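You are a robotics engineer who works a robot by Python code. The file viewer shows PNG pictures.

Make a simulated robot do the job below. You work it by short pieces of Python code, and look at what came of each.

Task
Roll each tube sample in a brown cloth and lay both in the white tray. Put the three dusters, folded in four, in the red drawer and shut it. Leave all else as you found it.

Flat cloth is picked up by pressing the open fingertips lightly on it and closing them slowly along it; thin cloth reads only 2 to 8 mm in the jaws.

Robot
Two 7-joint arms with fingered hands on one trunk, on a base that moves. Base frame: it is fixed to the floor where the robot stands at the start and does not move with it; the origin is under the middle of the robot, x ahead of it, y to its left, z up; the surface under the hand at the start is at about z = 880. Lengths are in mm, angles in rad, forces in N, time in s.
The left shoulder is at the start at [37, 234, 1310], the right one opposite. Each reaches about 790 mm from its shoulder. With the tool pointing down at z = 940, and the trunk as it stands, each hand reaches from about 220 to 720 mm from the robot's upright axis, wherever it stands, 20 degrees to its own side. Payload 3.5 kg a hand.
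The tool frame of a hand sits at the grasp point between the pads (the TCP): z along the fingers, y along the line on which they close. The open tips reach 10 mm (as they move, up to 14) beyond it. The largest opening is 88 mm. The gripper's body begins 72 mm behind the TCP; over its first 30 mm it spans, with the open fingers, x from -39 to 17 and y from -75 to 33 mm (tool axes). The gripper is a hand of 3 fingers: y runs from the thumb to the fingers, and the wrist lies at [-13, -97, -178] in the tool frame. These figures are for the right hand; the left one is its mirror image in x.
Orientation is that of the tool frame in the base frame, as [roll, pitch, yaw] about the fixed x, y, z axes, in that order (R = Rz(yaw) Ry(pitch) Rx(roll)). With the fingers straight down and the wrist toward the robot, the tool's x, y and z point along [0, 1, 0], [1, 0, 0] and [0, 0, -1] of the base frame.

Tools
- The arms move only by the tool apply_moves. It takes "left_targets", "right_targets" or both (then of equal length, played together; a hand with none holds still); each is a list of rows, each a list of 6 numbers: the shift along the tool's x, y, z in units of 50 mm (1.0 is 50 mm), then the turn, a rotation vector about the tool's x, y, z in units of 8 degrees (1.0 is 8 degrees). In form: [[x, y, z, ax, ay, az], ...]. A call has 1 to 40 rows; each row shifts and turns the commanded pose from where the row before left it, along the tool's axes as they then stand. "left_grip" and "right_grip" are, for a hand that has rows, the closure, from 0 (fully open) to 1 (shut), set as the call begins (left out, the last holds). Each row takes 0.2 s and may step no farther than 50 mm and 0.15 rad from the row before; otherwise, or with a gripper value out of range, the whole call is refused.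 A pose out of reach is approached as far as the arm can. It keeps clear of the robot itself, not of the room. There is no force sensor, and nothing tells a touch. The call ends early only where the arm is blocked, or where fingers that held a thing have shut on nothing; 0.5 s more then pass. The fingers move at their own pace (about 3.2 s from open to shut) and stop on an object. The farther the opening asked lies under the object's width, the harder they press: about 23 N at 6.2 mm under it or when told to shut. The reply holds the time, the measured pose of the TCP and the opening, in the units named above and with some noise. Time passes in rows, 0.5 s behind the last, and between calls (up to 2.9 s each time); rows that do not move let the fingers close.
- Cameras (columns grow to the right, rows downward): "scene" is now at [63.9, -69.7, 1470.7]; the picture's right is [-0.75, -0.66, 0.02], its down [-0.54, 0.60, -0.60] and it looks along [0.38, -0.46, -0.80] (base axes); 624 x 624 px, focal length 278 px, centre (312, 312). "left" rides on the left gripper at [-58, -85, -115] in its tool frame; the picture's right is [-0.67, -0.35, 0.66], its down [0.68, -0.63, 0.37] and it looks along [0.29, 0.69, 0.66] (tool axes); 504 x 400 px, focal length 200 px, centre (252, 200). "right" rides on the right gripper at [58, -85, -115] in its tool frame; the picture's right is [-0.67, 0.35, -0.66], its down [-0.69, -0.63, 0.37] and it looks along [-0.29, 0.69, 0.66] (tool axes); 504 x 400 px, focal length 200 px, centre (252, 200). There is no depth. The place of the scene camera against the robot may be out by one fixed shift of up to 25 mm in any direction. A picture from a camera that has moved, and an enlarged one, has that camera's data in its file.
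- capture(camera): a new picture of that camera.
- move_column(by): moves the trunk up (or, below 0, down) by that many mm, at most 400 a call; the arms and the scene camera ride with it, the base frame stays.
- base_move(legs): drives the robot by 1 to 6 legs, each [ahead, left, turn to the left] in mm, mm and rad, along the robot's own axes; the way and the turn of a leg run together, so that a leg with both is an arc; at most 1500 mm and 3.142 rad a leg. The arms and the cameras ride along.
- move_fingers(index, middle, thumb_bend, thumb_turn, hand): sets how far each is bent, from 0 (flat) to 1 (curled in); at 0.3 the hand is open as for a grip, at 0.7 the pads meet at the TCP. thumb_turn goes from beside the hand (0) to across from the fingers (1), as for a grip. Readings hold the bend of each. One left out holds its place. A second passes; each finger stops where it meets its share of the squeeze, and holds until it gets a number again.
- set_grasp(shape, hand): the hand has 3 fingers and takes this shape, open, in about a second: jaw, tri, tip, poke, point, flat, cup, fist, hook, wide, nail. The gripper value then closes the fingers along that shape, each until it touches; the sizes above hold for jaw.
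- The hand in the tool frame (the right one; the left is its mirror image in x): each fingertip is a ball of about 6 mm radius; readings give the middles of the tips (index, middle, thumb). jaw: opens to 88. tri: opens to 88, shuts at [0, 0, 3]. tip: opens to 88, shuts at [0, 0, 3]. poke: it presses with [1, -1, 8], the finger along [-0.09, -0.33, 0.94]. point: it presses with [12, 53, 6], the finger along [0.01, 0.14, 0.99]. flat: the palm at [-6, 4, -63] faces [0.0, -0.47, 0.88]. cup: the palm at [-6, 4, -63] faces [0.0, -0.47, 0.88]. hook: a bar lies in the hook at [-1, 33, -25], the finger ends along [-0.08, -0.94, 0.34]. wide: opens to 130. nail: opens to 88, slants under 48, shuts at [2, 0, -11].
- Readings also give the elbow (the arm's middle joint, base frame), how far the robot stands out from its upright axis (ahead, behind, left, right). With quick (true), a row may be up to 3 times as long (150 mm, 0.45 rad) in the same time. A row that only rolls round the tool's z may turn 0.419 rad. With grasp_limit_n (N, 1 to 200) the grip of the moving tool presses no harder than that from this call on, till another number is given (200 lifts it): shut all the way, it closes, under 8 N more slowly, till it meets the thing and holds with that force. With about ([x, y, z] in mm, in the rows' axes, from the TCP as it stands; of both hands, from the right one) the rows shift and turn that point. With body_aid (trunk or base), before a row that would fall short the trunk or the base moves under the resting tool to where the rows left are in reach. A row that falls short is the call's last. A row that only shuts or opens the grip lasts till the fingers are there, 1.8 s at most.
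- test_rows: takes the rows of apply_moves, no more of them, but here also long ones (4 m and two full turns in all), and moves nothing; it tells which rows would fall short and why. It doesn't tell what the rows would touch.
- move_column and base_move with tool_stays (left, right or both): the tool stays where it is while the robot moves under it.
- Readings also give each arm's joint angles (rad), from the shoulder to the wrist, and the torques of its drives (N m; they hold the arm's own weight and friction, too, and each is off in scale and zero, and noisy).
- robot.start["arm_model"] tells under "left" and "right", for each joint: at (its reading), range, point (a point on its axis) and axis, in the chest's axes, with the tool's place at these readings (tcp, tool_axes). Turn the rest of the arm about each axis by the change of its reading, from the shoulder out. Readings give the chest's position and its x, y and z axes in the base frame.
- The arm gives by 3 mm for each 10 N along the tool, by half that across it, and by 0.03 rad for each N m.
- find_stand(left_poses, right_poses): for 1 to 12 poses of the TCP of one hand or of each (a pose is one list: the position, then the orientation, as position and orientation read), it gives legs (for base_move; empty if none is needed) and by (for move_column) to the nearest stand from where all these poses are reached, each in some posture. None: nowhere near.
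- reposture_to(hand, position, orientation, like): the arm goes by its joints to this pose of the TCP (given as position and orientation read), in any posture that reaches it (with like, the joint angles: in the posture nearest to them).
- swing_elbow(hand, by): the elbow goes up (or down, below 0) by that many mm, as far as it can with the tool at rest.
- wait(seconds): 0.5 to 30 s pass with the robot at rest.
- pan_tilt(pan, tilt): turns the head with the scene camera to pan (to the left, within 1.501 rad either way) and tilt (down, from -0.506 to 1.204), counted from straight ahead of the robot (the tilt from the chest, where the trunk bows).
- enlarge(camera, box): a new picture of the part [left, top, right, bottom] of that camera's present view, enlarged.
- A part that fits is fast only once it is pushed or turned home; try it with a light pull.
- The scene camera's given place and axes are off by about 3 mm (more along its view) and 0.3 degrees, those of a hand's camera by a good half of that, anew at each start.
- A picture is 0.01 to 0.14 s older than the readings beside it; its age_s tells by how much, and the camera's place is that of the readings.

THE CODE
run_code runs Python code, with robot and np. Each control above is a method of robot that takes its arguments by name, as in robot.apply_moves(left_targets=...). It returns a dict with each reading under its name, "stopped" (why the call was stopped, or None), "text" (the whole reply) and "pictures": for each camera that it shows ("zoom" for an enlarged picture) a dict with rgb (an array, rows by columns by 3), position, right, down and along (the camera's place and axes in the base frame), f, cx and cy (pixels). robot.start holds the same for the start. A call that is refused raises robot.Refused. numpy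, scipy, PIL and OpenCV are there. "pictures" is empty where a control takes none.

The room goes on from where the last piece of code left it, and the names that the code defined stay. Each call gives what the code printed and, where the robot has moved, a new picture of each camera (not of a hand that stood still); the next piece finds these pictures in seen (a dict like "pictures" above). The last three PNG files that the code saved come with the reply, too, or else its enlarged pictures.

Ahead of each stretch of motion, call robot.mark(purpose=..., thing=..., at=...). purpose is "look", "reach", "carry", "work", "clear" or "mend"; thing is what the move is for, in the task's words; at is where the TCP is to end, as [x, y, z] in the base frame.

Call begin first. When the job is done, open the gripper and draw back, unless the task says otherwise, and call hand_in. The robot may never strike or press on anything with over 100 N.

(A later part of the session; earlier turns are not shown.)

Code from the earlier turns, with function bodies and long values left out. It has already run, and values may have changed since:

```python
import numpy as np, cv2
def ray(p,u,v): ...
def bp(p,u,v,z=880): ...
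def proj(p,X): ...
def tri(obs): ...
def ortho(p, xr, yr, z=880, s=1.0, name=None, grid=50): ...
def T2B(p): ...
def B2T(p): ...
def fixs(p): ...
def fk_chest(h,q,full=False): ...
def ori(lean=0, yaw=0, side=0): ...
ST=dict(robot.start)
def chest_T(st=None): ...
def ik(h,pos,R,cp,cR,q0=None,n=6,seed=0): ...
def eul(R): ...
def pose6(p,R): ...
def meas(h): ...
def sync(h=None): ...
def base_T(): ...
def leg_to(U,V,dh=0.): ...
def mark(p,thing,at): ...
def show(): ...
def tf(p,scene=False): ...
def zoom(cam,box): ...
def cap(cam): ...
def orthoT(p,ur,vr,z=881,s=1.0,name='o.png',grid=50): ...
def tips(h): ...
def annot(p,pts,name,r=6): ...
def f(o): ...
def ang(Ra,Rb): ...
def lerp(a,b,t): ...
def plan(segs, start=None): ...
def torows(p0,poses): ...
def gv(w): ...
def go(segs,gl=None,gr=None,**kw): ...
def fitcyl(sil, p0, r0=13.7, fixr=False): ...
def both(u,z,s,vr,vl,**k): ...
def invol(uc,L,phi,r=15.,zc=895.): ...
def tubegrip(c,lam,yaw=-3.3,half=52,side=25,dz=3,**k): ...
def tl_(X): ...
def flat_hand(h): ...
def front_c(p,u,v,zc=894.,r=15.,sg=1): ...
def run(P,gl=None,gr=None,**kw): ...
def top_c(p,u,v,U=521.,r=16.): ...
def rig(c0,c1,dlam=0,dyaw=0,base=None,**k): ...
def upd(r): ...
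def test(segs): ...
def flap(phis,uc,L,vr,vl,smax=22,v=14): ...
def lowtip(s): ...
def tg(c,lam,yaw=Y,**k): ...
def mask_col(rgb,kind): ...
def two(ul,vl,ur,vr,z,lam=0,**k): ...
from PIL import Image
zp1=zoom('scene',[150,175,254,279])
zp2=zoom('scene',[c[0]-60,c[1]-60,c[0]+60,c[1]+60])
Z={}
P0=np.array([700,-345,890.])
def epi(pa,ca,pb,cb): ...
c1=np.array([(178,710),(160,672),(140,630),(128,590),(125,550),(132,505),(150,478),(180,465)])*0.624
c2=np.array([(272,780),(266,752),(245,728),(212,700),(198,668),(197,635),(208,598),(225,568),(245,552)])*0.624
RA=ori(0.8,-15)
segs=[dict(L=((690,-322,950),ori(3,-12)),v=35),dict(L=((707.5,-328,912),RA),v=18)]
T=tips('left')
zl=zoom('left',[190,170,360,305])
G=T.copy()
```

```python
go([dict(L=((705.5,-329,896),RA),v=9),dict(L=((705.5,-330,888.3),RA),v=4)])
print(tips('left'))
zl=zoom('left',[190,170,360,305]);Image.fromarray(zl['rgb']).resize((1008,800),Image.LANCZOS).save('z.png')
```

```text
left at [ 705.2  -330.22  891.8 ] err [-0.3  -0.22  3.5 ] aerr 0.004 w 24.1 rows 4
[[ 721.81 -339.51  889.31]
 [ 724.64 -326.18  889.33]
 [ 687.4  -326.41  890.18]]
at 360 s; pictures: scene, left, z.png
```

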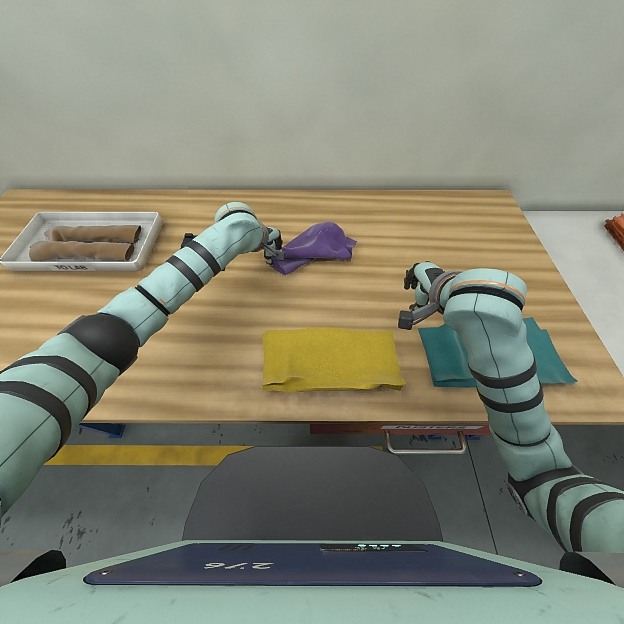

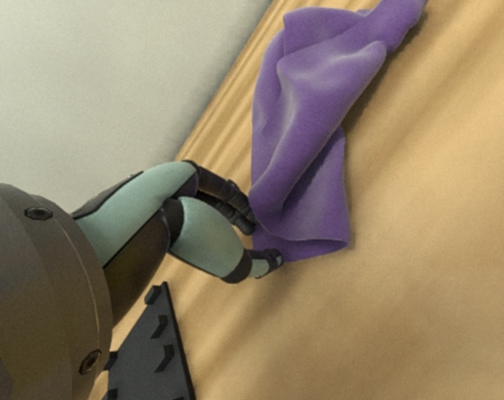

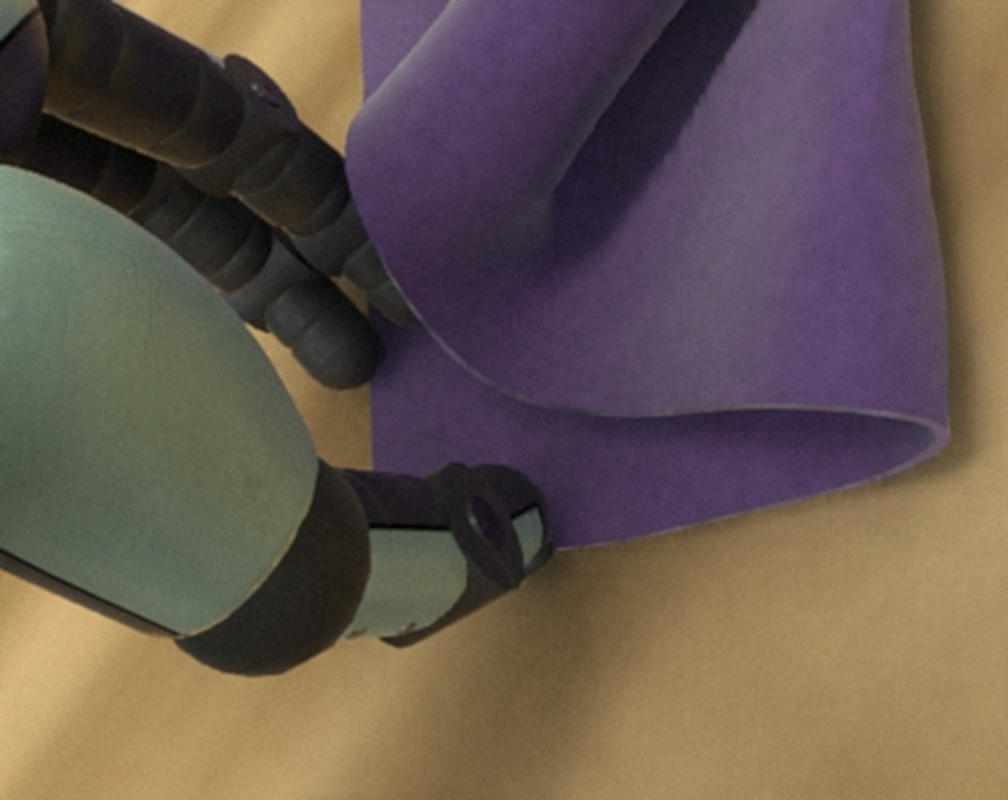

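```python
mark('work','purple duster',(700,-325,930))
go([dict(L=((705.5,-329.5,888.6),RA),n=6),dict(L=((705.5,-329,889.8),RA),n=3)],gl=1.0,grasp_limit_n=200)
go([dict(L=((703,-322,903),RA),v=7),dict(L=((698,-318,935),ori(3,-15)),v=16)])
zl=zoom('left',[190,170,360,305]);Image.fromarray(zl['rgb']).resize((1008,800),Image.LANCZOS).save('z.png')
```

```text
left at [ 705.77 -329.47  891.5 ] err [ 0.27 -0.47  1.7 ] aerr 0.003 w 0.0 rows 9
left at [ 698.11 -318.58  935.7 ] err [ 0.11 -0.58  0.7 ] aerr 0.005 w 0.0 rows 6
at 365 s; pictures: scene, left, z.png
```

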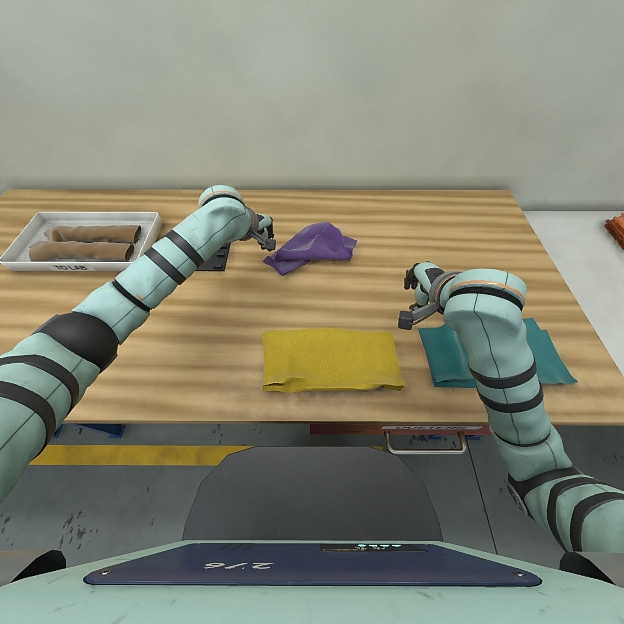

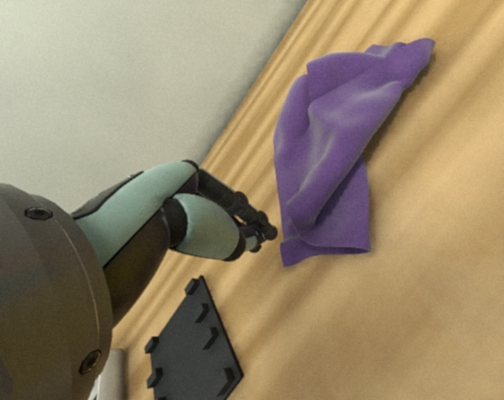

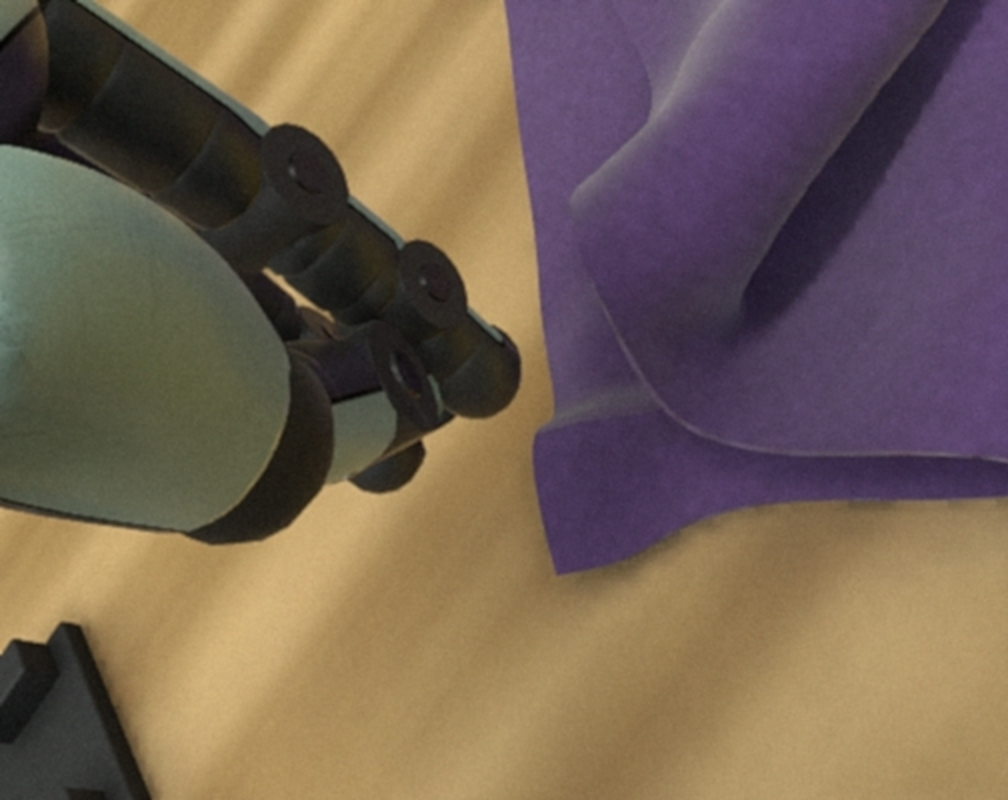

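```python
print(ST['left_fingertips'],[ (k,ST[k]) for k in ST if 'bend' in k or 'finger' in k])
P0=np.array([705,-335,890.])
for cam in('scene','left','right'):
    p=cap(cam);c=proj(p,P0);w=dict(scene=26,left=60,right=45)[cam];h=w if cam=='scene' else w*400/504
    Z[cam]=zoom(cam,[c[0]-w,c[1]-h,c[0]+w,c[1]+h])
    a=Z[cam]['rgb'].astype(float);a=np.clip((a/255)**0.7*280,0,255).astype(np.uint8)
    I=Image.fromarray(a);I.resize((I.width*2,I.height*2),Image.LANCZOS).save(cam+'_z.png')
```

```text
[[-8.0, -2.1, 1.6], [10.0, -0.3, 1.6], [-0.4, 4.1, 0.5]] [('left_bend', [0.72, 0.72, 0.72, 1.0]), ('left_fingertips', [[-8.0, -2.1, 1.6], [10.0, -0.3, 1.6], [-0.4, 4.1, 0.5]]), ('right_bend', [0.56, 0.55, 0.55, 1.0]), ('right_fingertips', [[4.9, 21.9, 3.6], [-8.8, 22.0, 2.4], [0.6, -22.9, 2.1]])]
Traceback (most recent call last):
  File "code132", line 5, in <module>
    Z[cam]=zoom(cam,[c[0]-w,c[1]-h,c[0]+w,c[1]+h])
           ~~~~^^^^^^^^^^^^^^^^^^^^^^^^^^^^^^^^^^^
  File "code9", line 9, in zoom
    r=robot.enlarge(camera=cam,box=[int(round(b)) for b in box]); return tf(r['pictures']['zoom'],cam=='scene')
Refused: -1 is not a number from 0 to 400
at 365 s; pictures: scene_z.png, left_z.png
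```

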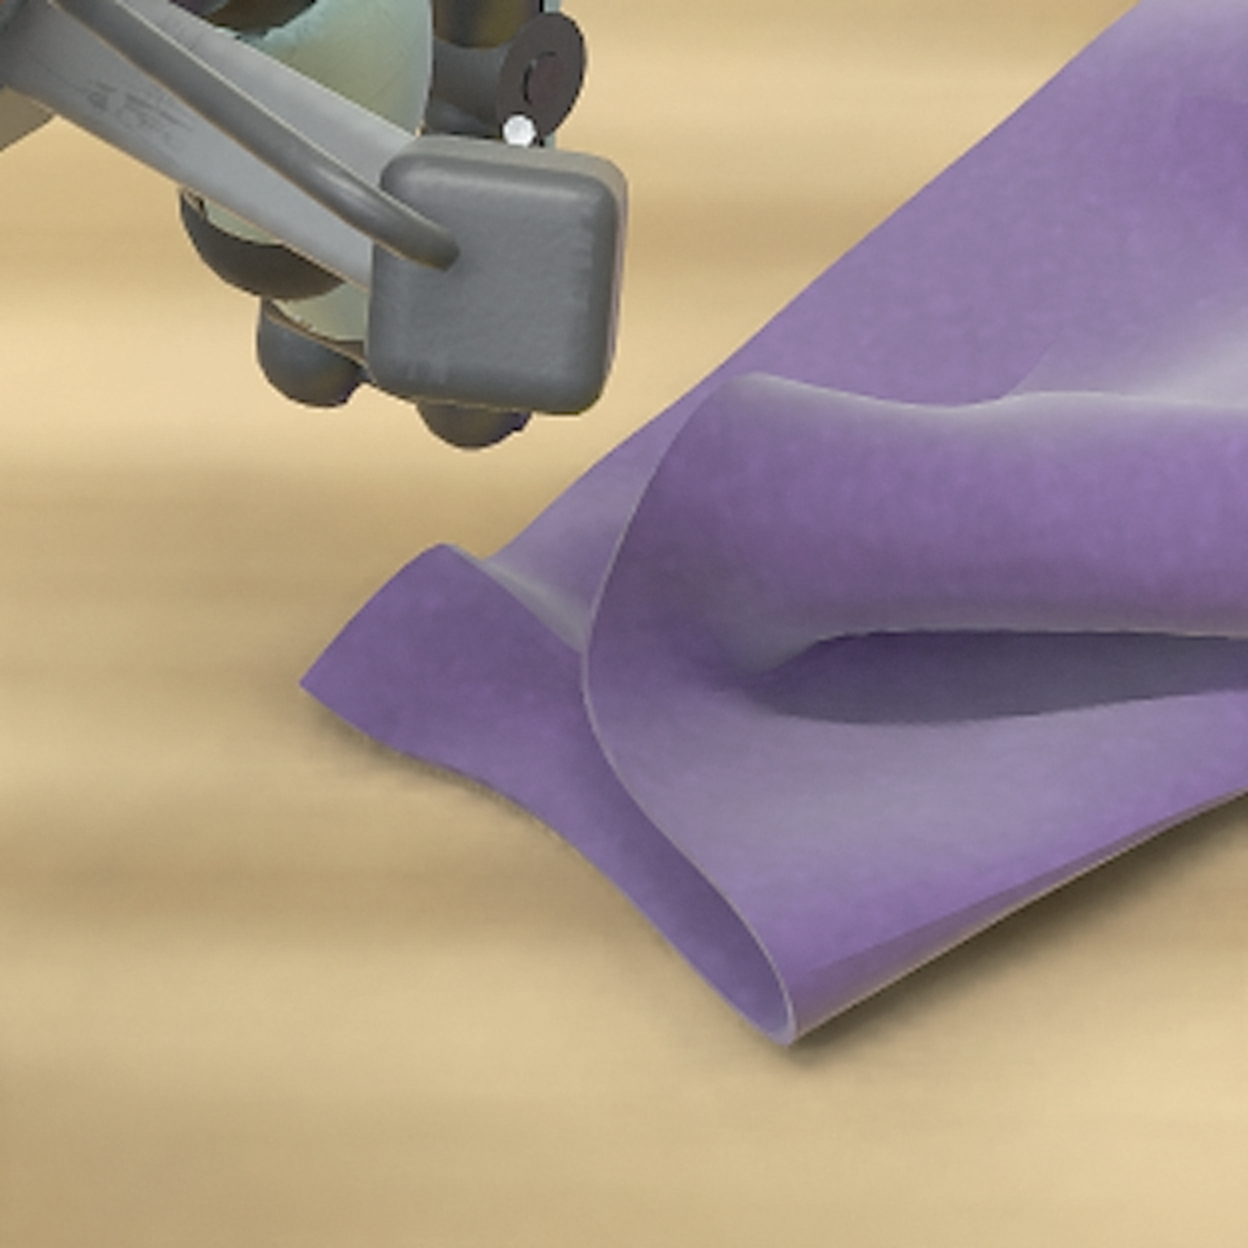

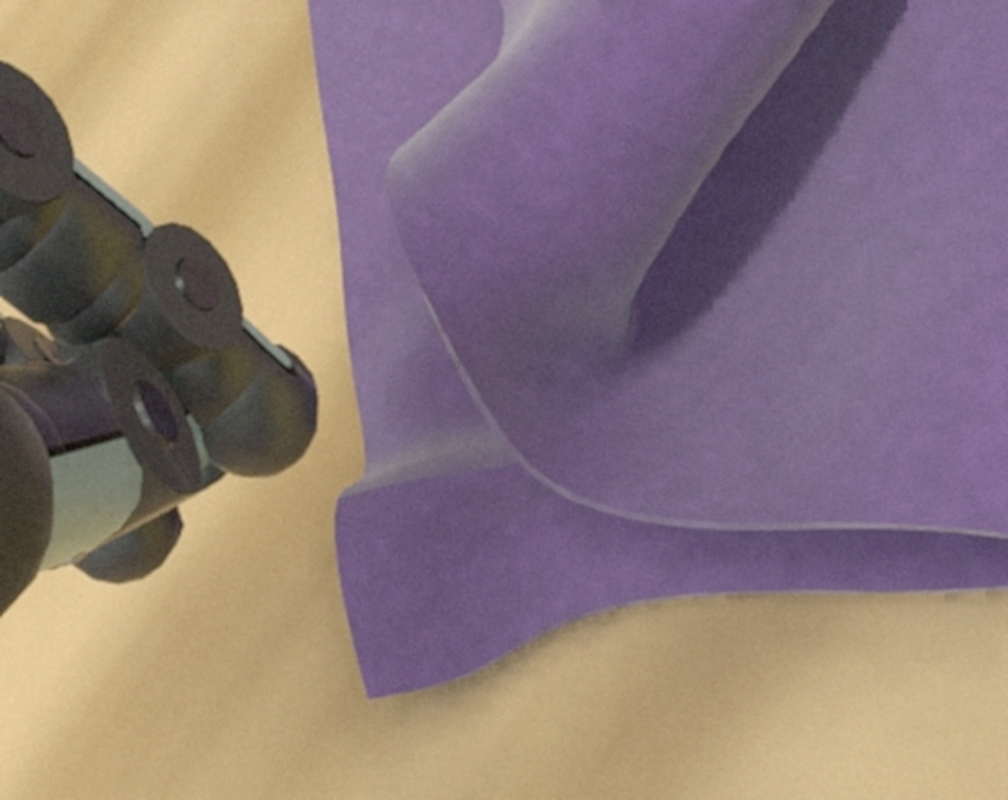

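```python
S,L=Z['scene'],Z['left']
print('A',tri([(S,150,342),(L,184.5,348.5)]))
print('ridge top',tri([(S,221.5,272),(L,170,248)]))
print('behind ridge',bp(L,183,235,882),bp(L,175,170,882),bp(L,168,100,882))
print('AB edge',[bp(L,u/2,v/2,882) for u,v in[(450,682),(520,650),(600,610),(700,595),(900,590)]])
epi(S,np.array([(745,375),(700,403),(650,480),(605,570),(585,660),(600,740),(650,820),(720,890)])/2,L,np.array([(400,150),(388,180),(400,235),(430,305),(470,390),(520,460),(580,503),(660,522),(760,528),(900,527),(1005,535)])/2)
print('ridge line');epi(S,np.array([(480,560),(530,605),(580,652)])/2,L,np.array([(340,495),(400,483),(460,472),(520,462)])/2)
```

```text
A (array([ 698.07, -300.23,  888.64]), array([0.16, 0.16]))
ridge top (array([ 710.74, -315.57,  896.58]), array([0.31, 0.31]))
behind ridge [ 721.   -317.02  882.  ] [ 734.76 -327.76  882.  ] [ 750.65 -340.79  882.  ]
AB edge [array([ 695.29, -306.32,  882.  ]), array([ 690.88, -314.36,  882.  ]), array([ 686.31, -323.38,  882.  ]), array([ 678.73, -331.32,  882.  ]), array([ 663.8 , -343.65,  882.  ])]
[ 703.69 -350.89  928.43] 0.02
[ 702.45 -346.08  925.66] 0.03
[ 697.6  -340.71  919.66] 0.02
[ 626.15 -348.24  981.14] 0.01
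[ 687.26 -333.03  904.11] 0.0
[ 717.89 -327.17  858.38] 0.0
[ 673.44 -339.8   895.02] 0.03
[ 660.14 -348.32  899.37] 0.0
ridge line
[ 703.18 -320.56  902.17] 0.01
[ 699.53 -325.76  899.29] 0.0
[ 695.85 -330.94  896.12] 0.0
at 365 s; pictures: none, as the robot has not moved
```

```python
RA=ori(0.8,-36)
mark('mend','purple duster',(708.5,-327.5,889))
go([dict(L=((706,-322,925),ori(1,-30)),n=3),dict(L=((708.5,-325,910),RA),n=3)],gl=gv(29))
print(tips('left'))
go([dict(L=((708.5,-326.5,896),RA),v=8),dict(L=((708.5,-327.5,888.5),RA),v=4)])
print(tips('left'))
zl=zoom('left',[190,170,360,305]);Image.fromarray(zl['rgb']).resize((1008,800),Image.LANCZOS).save('z.png')
```

```text
left at [ 709.35 -325.65  911.3 ] err [ 0.85 -0.65  1.3 ] aerr 0.001 w 28.4 rows 6
[[ 723.37 -341.99  908.18]
 [ 731.83 -330.34  907.18]
 [ 692.76 -312.64  908.61]]
left at [ 708.42 -327.72  891.9 ] err [-0.08 -0.22  3.4 ] aerr 0.004 w 27.8 rows 4
[[ 722.48 -344.03  888.82]
 [ 730.92 -332.36  887.85]
 [ 691.81 -314.73  889.17]]
at 368 s; pictures: scene, left, z.png
```

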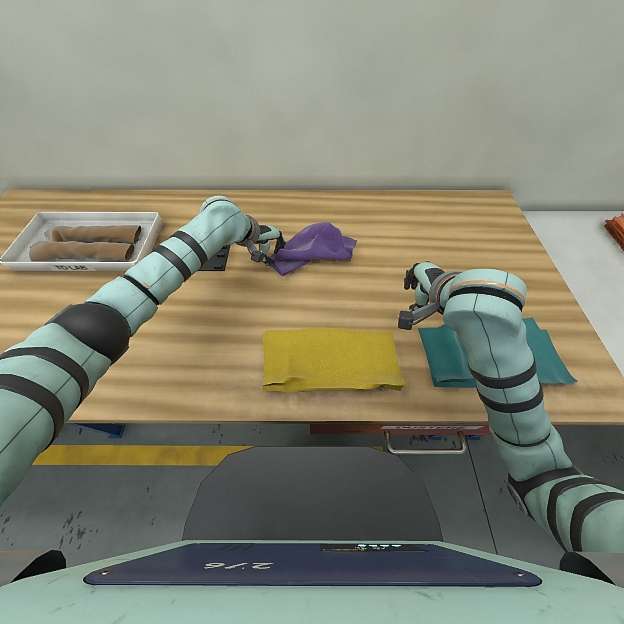

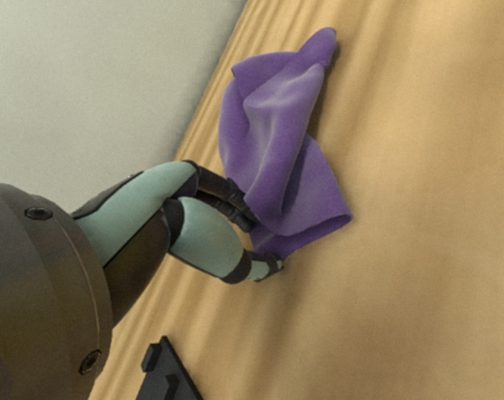

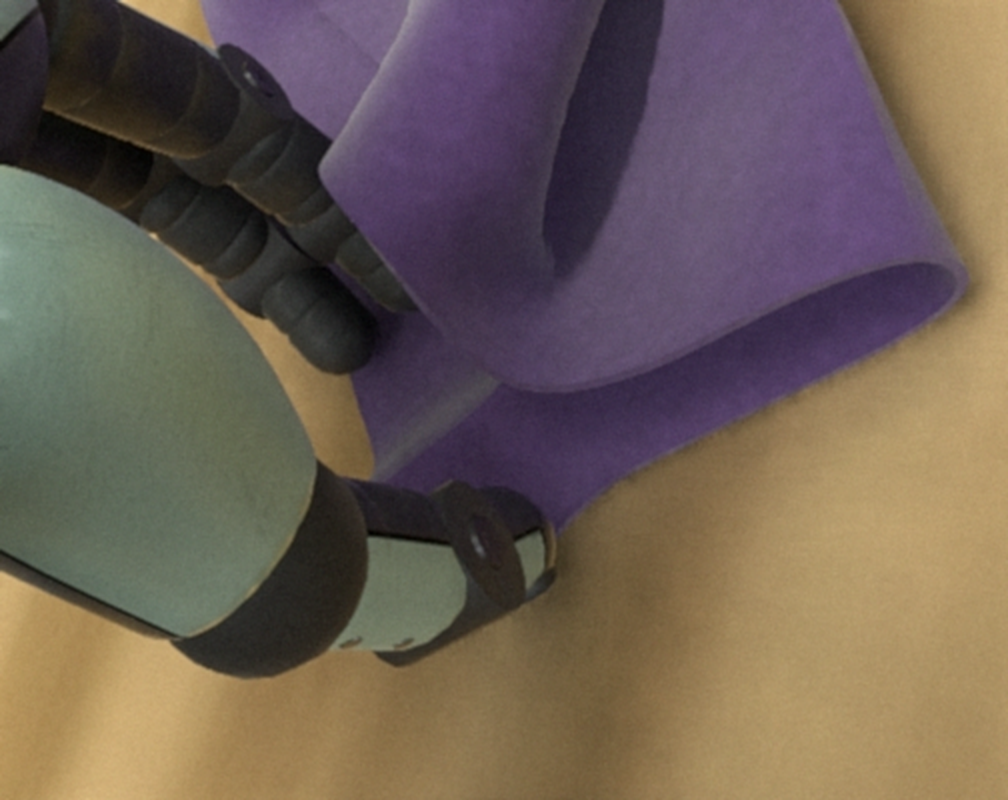

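```python
go([dict(L=((708.5,-327.5,888.8),RA),n=6),dict(L=((708.5,-327.5,890),RA),n=3)],gl=1.0,grasp_limit_n=200)
print(ST['left_fingertips'],ST['left_bend'])
zl=zoom('left',[190,170,360,305]);Image.fromarray(zl['rgb']).resize((1008,800),Image.LANCZOS).save('z.png')
c=proj(cap('scene'),[705,-330,890]);zs=zoom('scene',[c[0]-26,c[1]-26,c[0]+26,c[1]+26]);Image.fromarray(zs['rgb']).save('s.png')
```

```text
left at [ 709.16 -327.97  892.5 ] err [ 0.66 -0.47  2.5 ] aerr 0.003 w 0.0 rows 9
[[-6.7, 2.8, 4.2], [7.6, 2.1, 3.3], [0.7, -5.8, 3.0]] [0.7, 0.71, 0.7, 1.0]
at 371 s; pictures: scene, left, z.png, s.png
```

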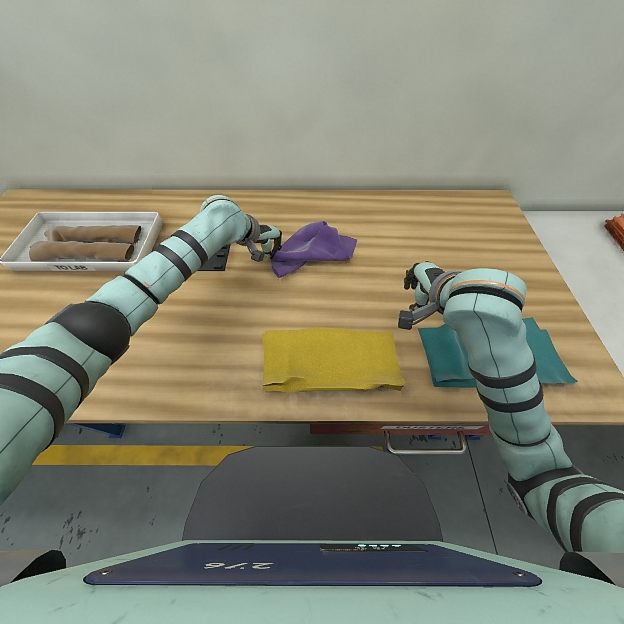

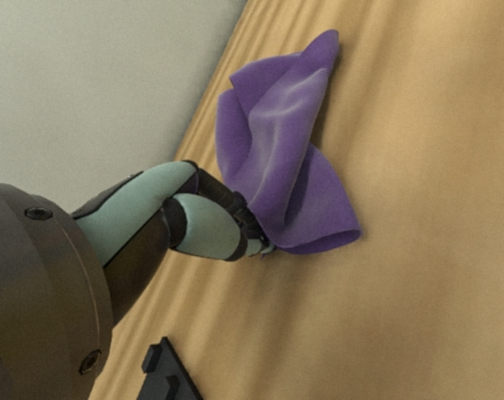

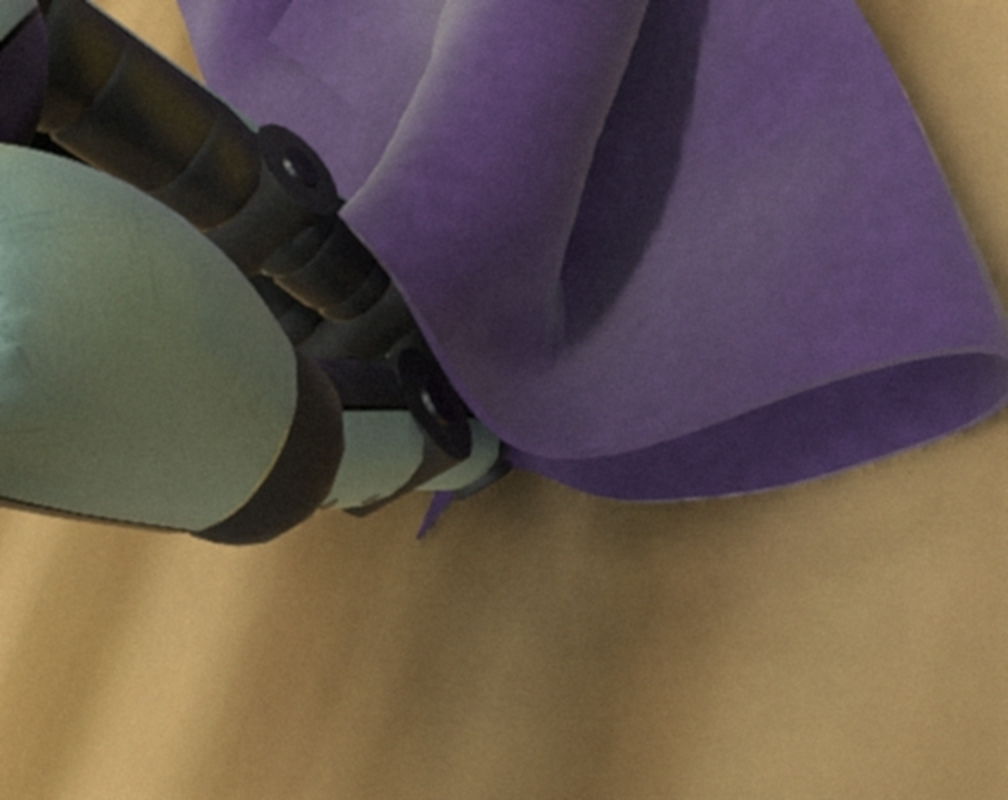

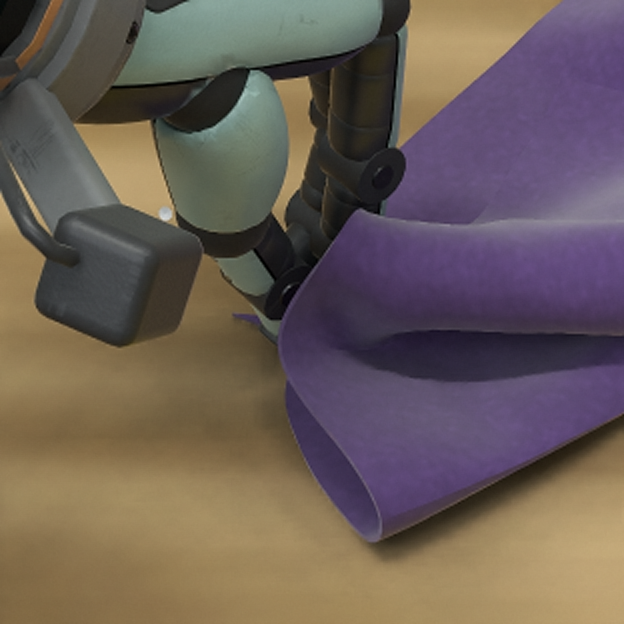

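```python
mark('work','purple duster',(690,-335,1020))
go([dict(L=((708.5,-327.5,905),RA),v=6),dict(L=((706,-329,945),RA),v=12),dict(L=((692,-336,1020),ori(14,-36)),v=18)])
print(ST['left_fingertips'],ST['left_bend'])
c=proj(cap('scene'),[720,-400,930]);zs=zoom('scene',[c[0]-75,c[1]-75,c[0]+75,c[1]+75]);Image.fromarray(zs['rgb']).save('s.png')
```

```text
left at [ 691.8  -336.91 1021.4 ] err [-0.2  -0.91  1.4 ] aerr 0.003 w 0.0 rows 12
[[-6.7, 2.8, 4.2], [7.0, 0.9, 3.2], [-0.1, -5.0, 2.0]] [0.7, 0.71, 0.7, 1.0]
at 374 s; pictures: scene, left, s.png
```

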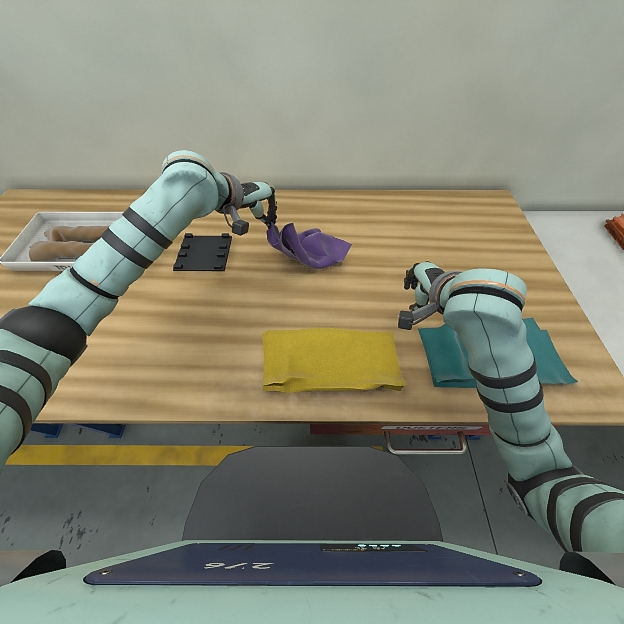

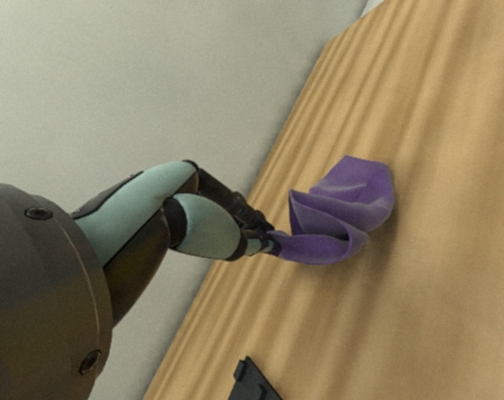

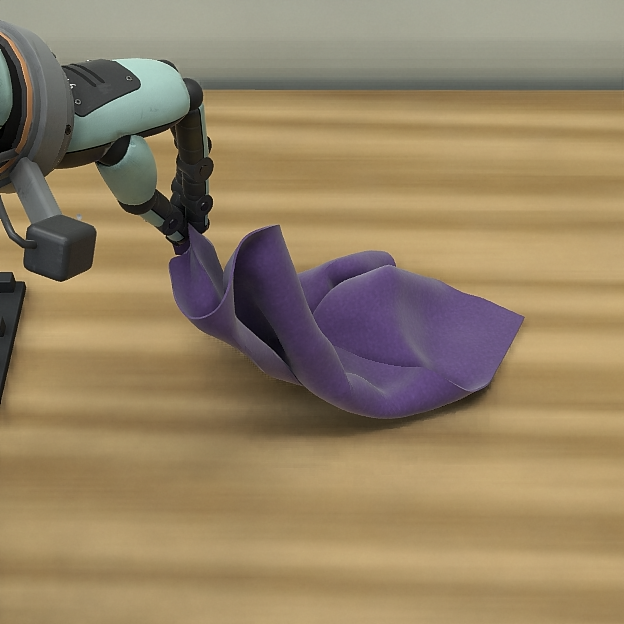

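```python
segs=[dict(L=((672,-340,1110),ori(35,-36)),v=22),dict(L=((650,-340,1200),ori(58,-36)),v=22)]
test(segs+[dict(L=((640,-340,1290),ori(75,-36)))])
mark('work','purple duster',(650,-340,1200))
go(segs);show()
print(ST['left_fingertips'],ST['left_bend'])
c=proj(cap('scene'),[670,-370,1020]);zs=zoom('scene',[c[0]-85,c[1]-85,c[0]+85,c[1]+85]);Image.fromarray(zs['rgb']).resize((1000,1000),Image.LANCZOS).save('s.png')
Image.fromarray(cap('right')['rgb']).save('r.png')
```

```text
['every row is in reach']
left at [ 649.64 -340.81 1200.9 ] err [-0.36 -0.81  0.9 ] aerr 0.0 w 0.0 rows 10
base [  91.09 -432.29    0.  ] chest [  78.9  -429.75 1241.4 ] bow 3.1 t 377.8 out [580.0, 260.0, 440.0, 390.0]
left [ 649.64 -340.81 1200.9 ] z [ 0.69 -0.5  -0.53] y [ 0.43 -0.31  0.85] w 0.0 q [ 0.65  0.56 -0.28  2.    0.78 -0.72  0.44] elb [ 315.99  -57.71 1048.  ]
right [ 518.87 -617.55  985.9 ] z [ 0.17  0.   -0.98] y [0.98 0.   0.17] w 33.1 q [ 0.24  0.33 -0.25  2.32  0.72 -2.    1.12] elb [ 206.43 -755.92  963.  ]
[[-4.9, 2.7, 3.9], [7.0, 0.9, 2.1], [1.1, -4.8, 3.1]] [0.7, 0.72, 0.7, 1.0]
at 379 s; pictures: scene, left, s.png, r.png
```

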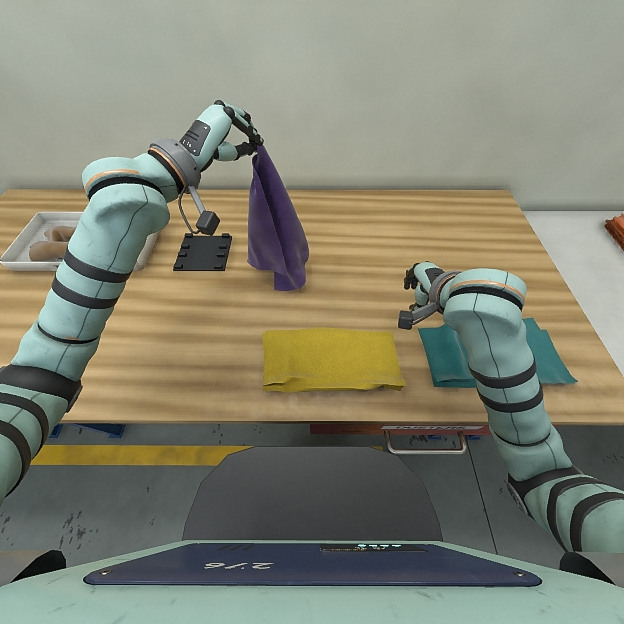

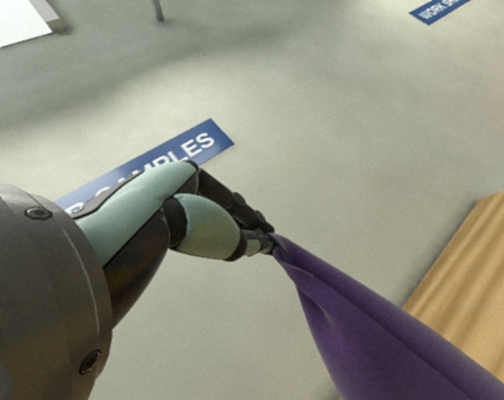

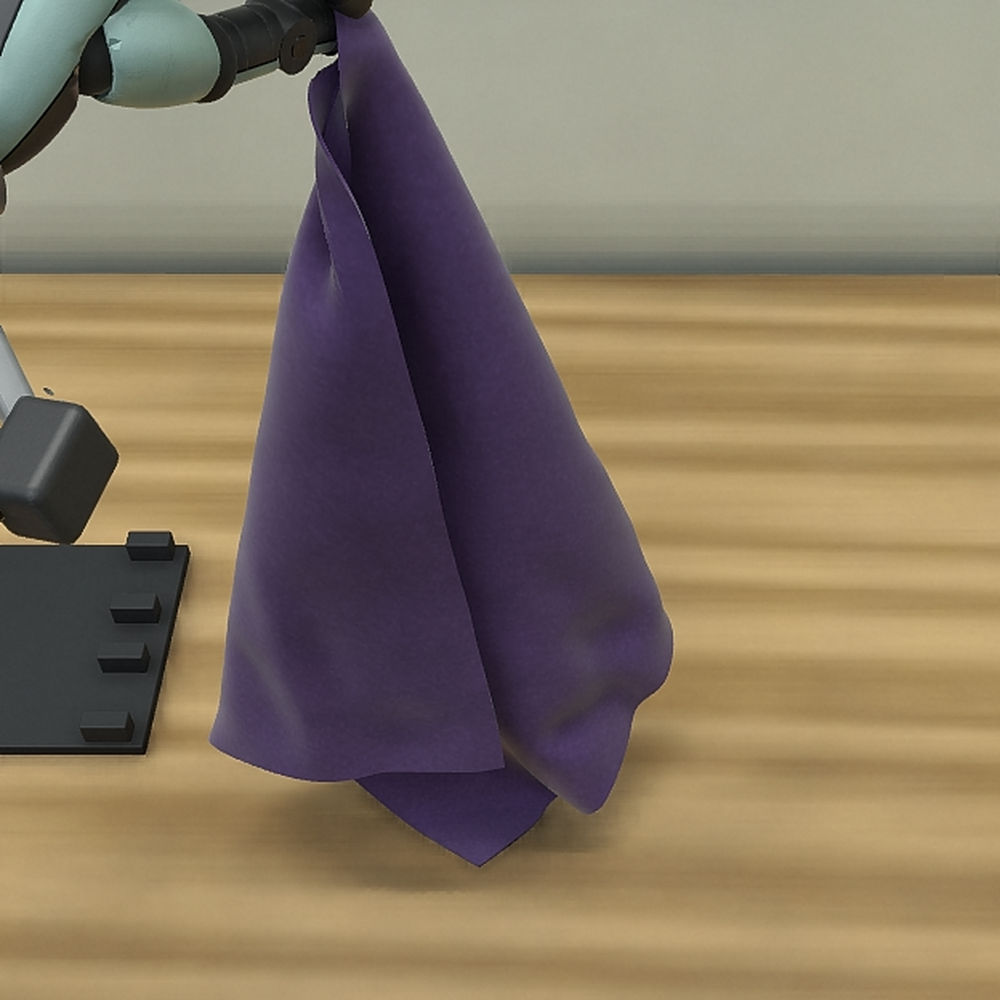

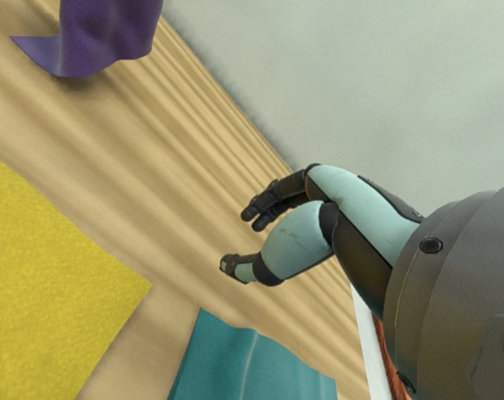

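```python
pl=meas('left')[0]
d=ray(zs,503*.624,768*.624);o=np.array(zs['position'])
for t in range(500,720,20):
    X=o+d*t;print(t,X,round(np.linalg.norm(X-pl)))
R_=cap('right');print('C',tri([(zs,480*.624,866*.624),(R_,10,36)]))
zr=zoom('right',[0,0,170,135]);a=zr['rgb'].astype(float);a=np.clip((a/255)**0.7*280,0,255).astype(np.uint8);Image.fromarray(a).resize((1008,800),Image.LANCZOS).save('r.png')
print(ori(0,0,70))
```

```text
500 [ 529.64 -379.89 1039.45] 205
520 [ 542.54 -377.98 1024.29] 210
540 [ 555.45 -376.07 1009.13] 217
560 [ 568.36 -374.16  993.98] 225
580 [ 581.27 -372.25  978.82] 234
600 [ 594.18 -370.34  963.66] 245
620 [ 607.09 -368.43  948.51] 257
640 [ 620.   -366.51  933.35] 270
660 [ 632.9  -364.6   918.19] 284
680 [ 645.81 -362.69  903.04] 299
700 [ 658.72 -360.78  887.88] 314
C (array([ 599.15, -355.62,  897.95]), array([0.24, 0.24]))
[[ 0.    1.    0.  ]
 [ 0.34  0.    0.94]
 [ 0.94  0.   -0.34]]
at 382 s; pictures: r.png
```

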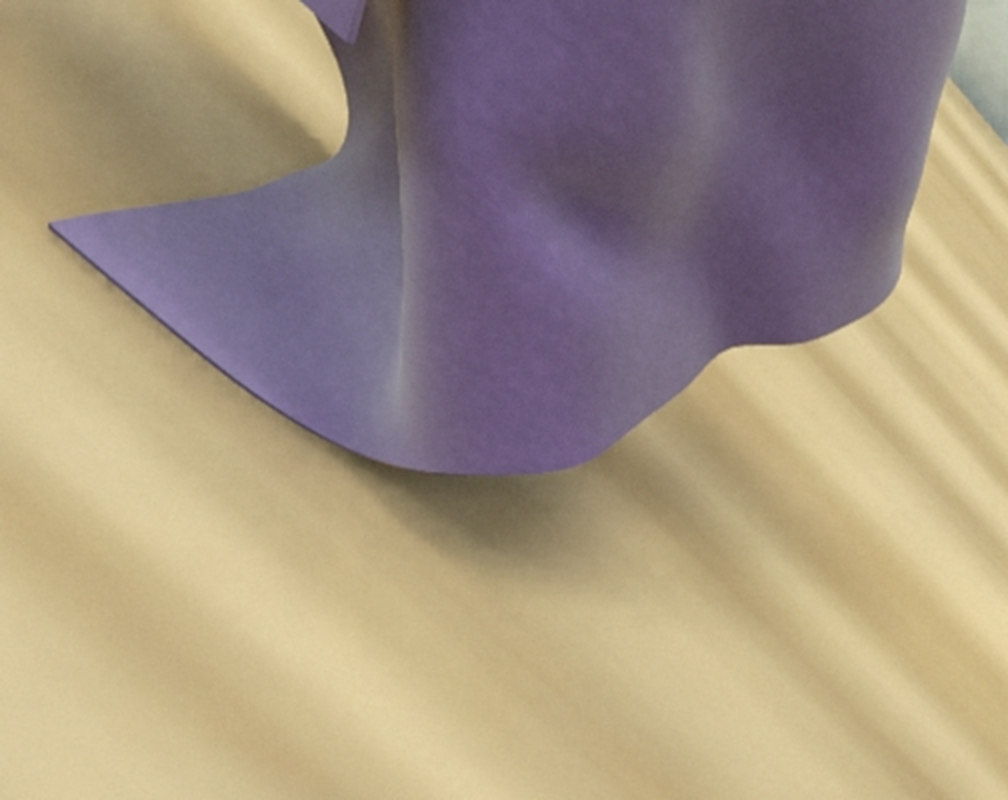

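```python
Bc,res=tri([(zs,503*.624,768*.624),(zr,175,21.5)]);print(Bc,res)
segs=[dict(L=((645,-335,1235),ori(62,-33)),R=((550,-560,1005),ori(5,0,35)),v=30),dict(L=((640,-330,1265),ori(65,-30)),R=((590,-470,1020),ori(0,0,68)),v=30)]
test(segs+[dict(R=((615,-350,1015),ori(0,0,68)))])
```

```text
[ 618.02 -369.04  942.35] [4.66 4.66]
['every row is in reach']
at 382 s; pictures: scene
```

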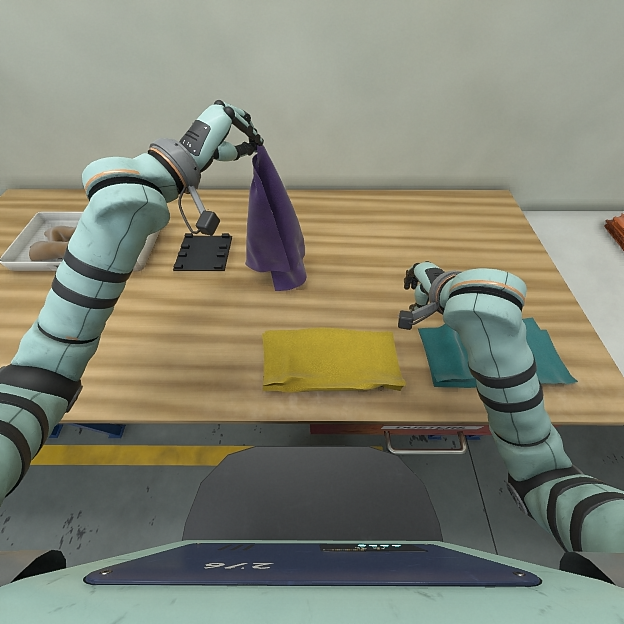

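```python
mark('reach','purple duster',(610,-350,1015))
go(segs);show()
print(ST['left_fingertips'])
c=proj(cap('scene'),[630,-360,1030]);zs=zoom('scene',[c[0]-75,c[1]-75,c[0]+75,c[1]+75]);Image.fromarray(zs['rgb']).resize((1000,1000),Image.LANCZOS).save('s.png')
```

```text
left at [ 639.54 -330.52 1265.2 ] err [-0.46 -0.52  0.2 ] aerr 0.005 w 0.0 rows 10
right at [ 590.19 -471.15 1019.8 ] err [ 0.19 -1.15 -0.2 ] aerr 0.005 w 33.1 rows 10
base [  91.09 -432.29    0.  ] chest [  79.49 -429.63 1241.3 ] bow 3.1 t 384.4 out [560.0, 260.0, 410.0, 350.0]
left [ 639.54 -330.52 1265.2 ] z [ 0.78 -0.45 -0.43] y [ 0.37 -0.22  0.9 ] w 0.0 q [ 0.69  0.47 -0.17  2.11  0.64 -0.87  0.56] elb [ 328.14  -84.12 1044.  ]
right [ 590.19 -471.15 1019.8 ] z [-0.    0.93 -0.37] y [ 1.  0. -0.] w 33.1 q [ 0.34  0.21 -0.15  1.83  1.26 -1.12  1.03] elb [ 237.54 -719.52  965.  ]
[[-4.9, 2.7, 3.9], [7.0, 0.9, 2.1], [1.1, -4.8, 3.1]]
at 385 s; pictures: scene, right, left, s.png
```

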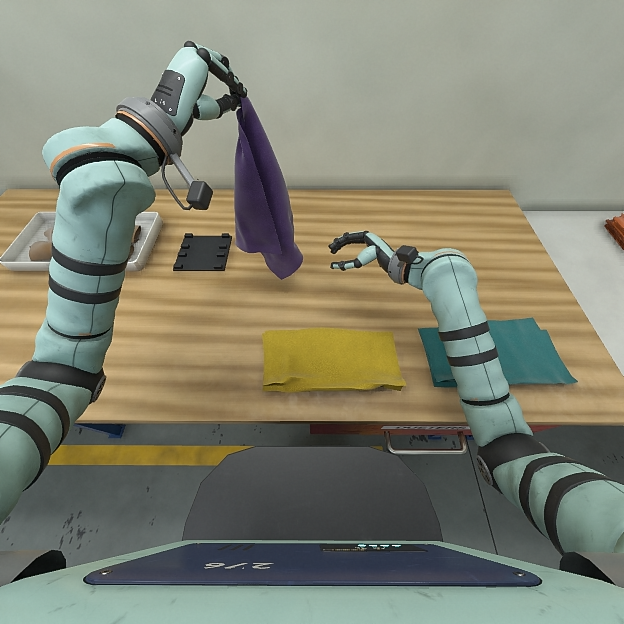

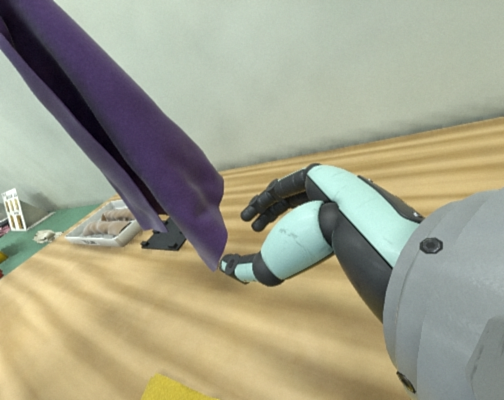

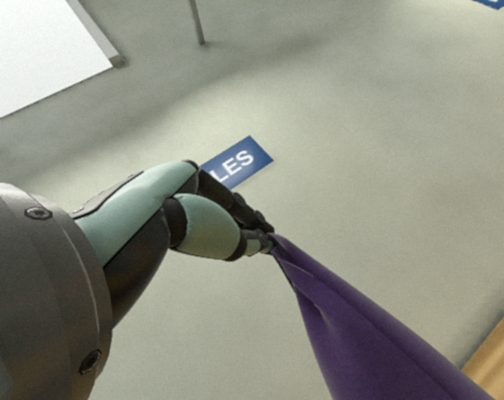

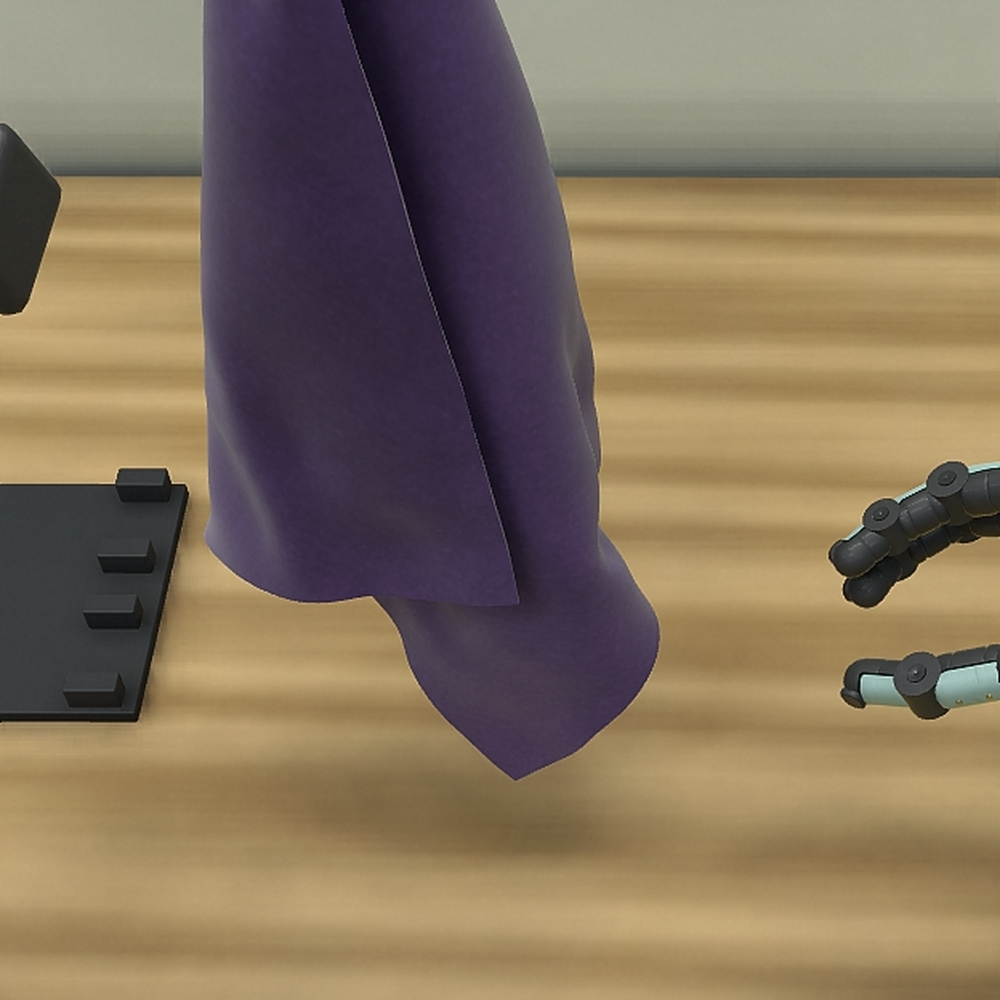

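```python
def bright(p,name,k=2,g=0.6):
    a=np.clip((p['rgb']/255.)**g*290,0,255).astype(np.uint8);I=Image.fromarray(a);I.resize((int(I.width*k),int(I.height*k)),Image.LANCZOS).save(name)
zs=zoom('scene',[215,185,319,289]);zr=zoom('right',[100,150,252,271])
bright(zs,'s.png');bright(zr,'r.png')
```

```text
at 386 s; pictures: s.png, r.png
```

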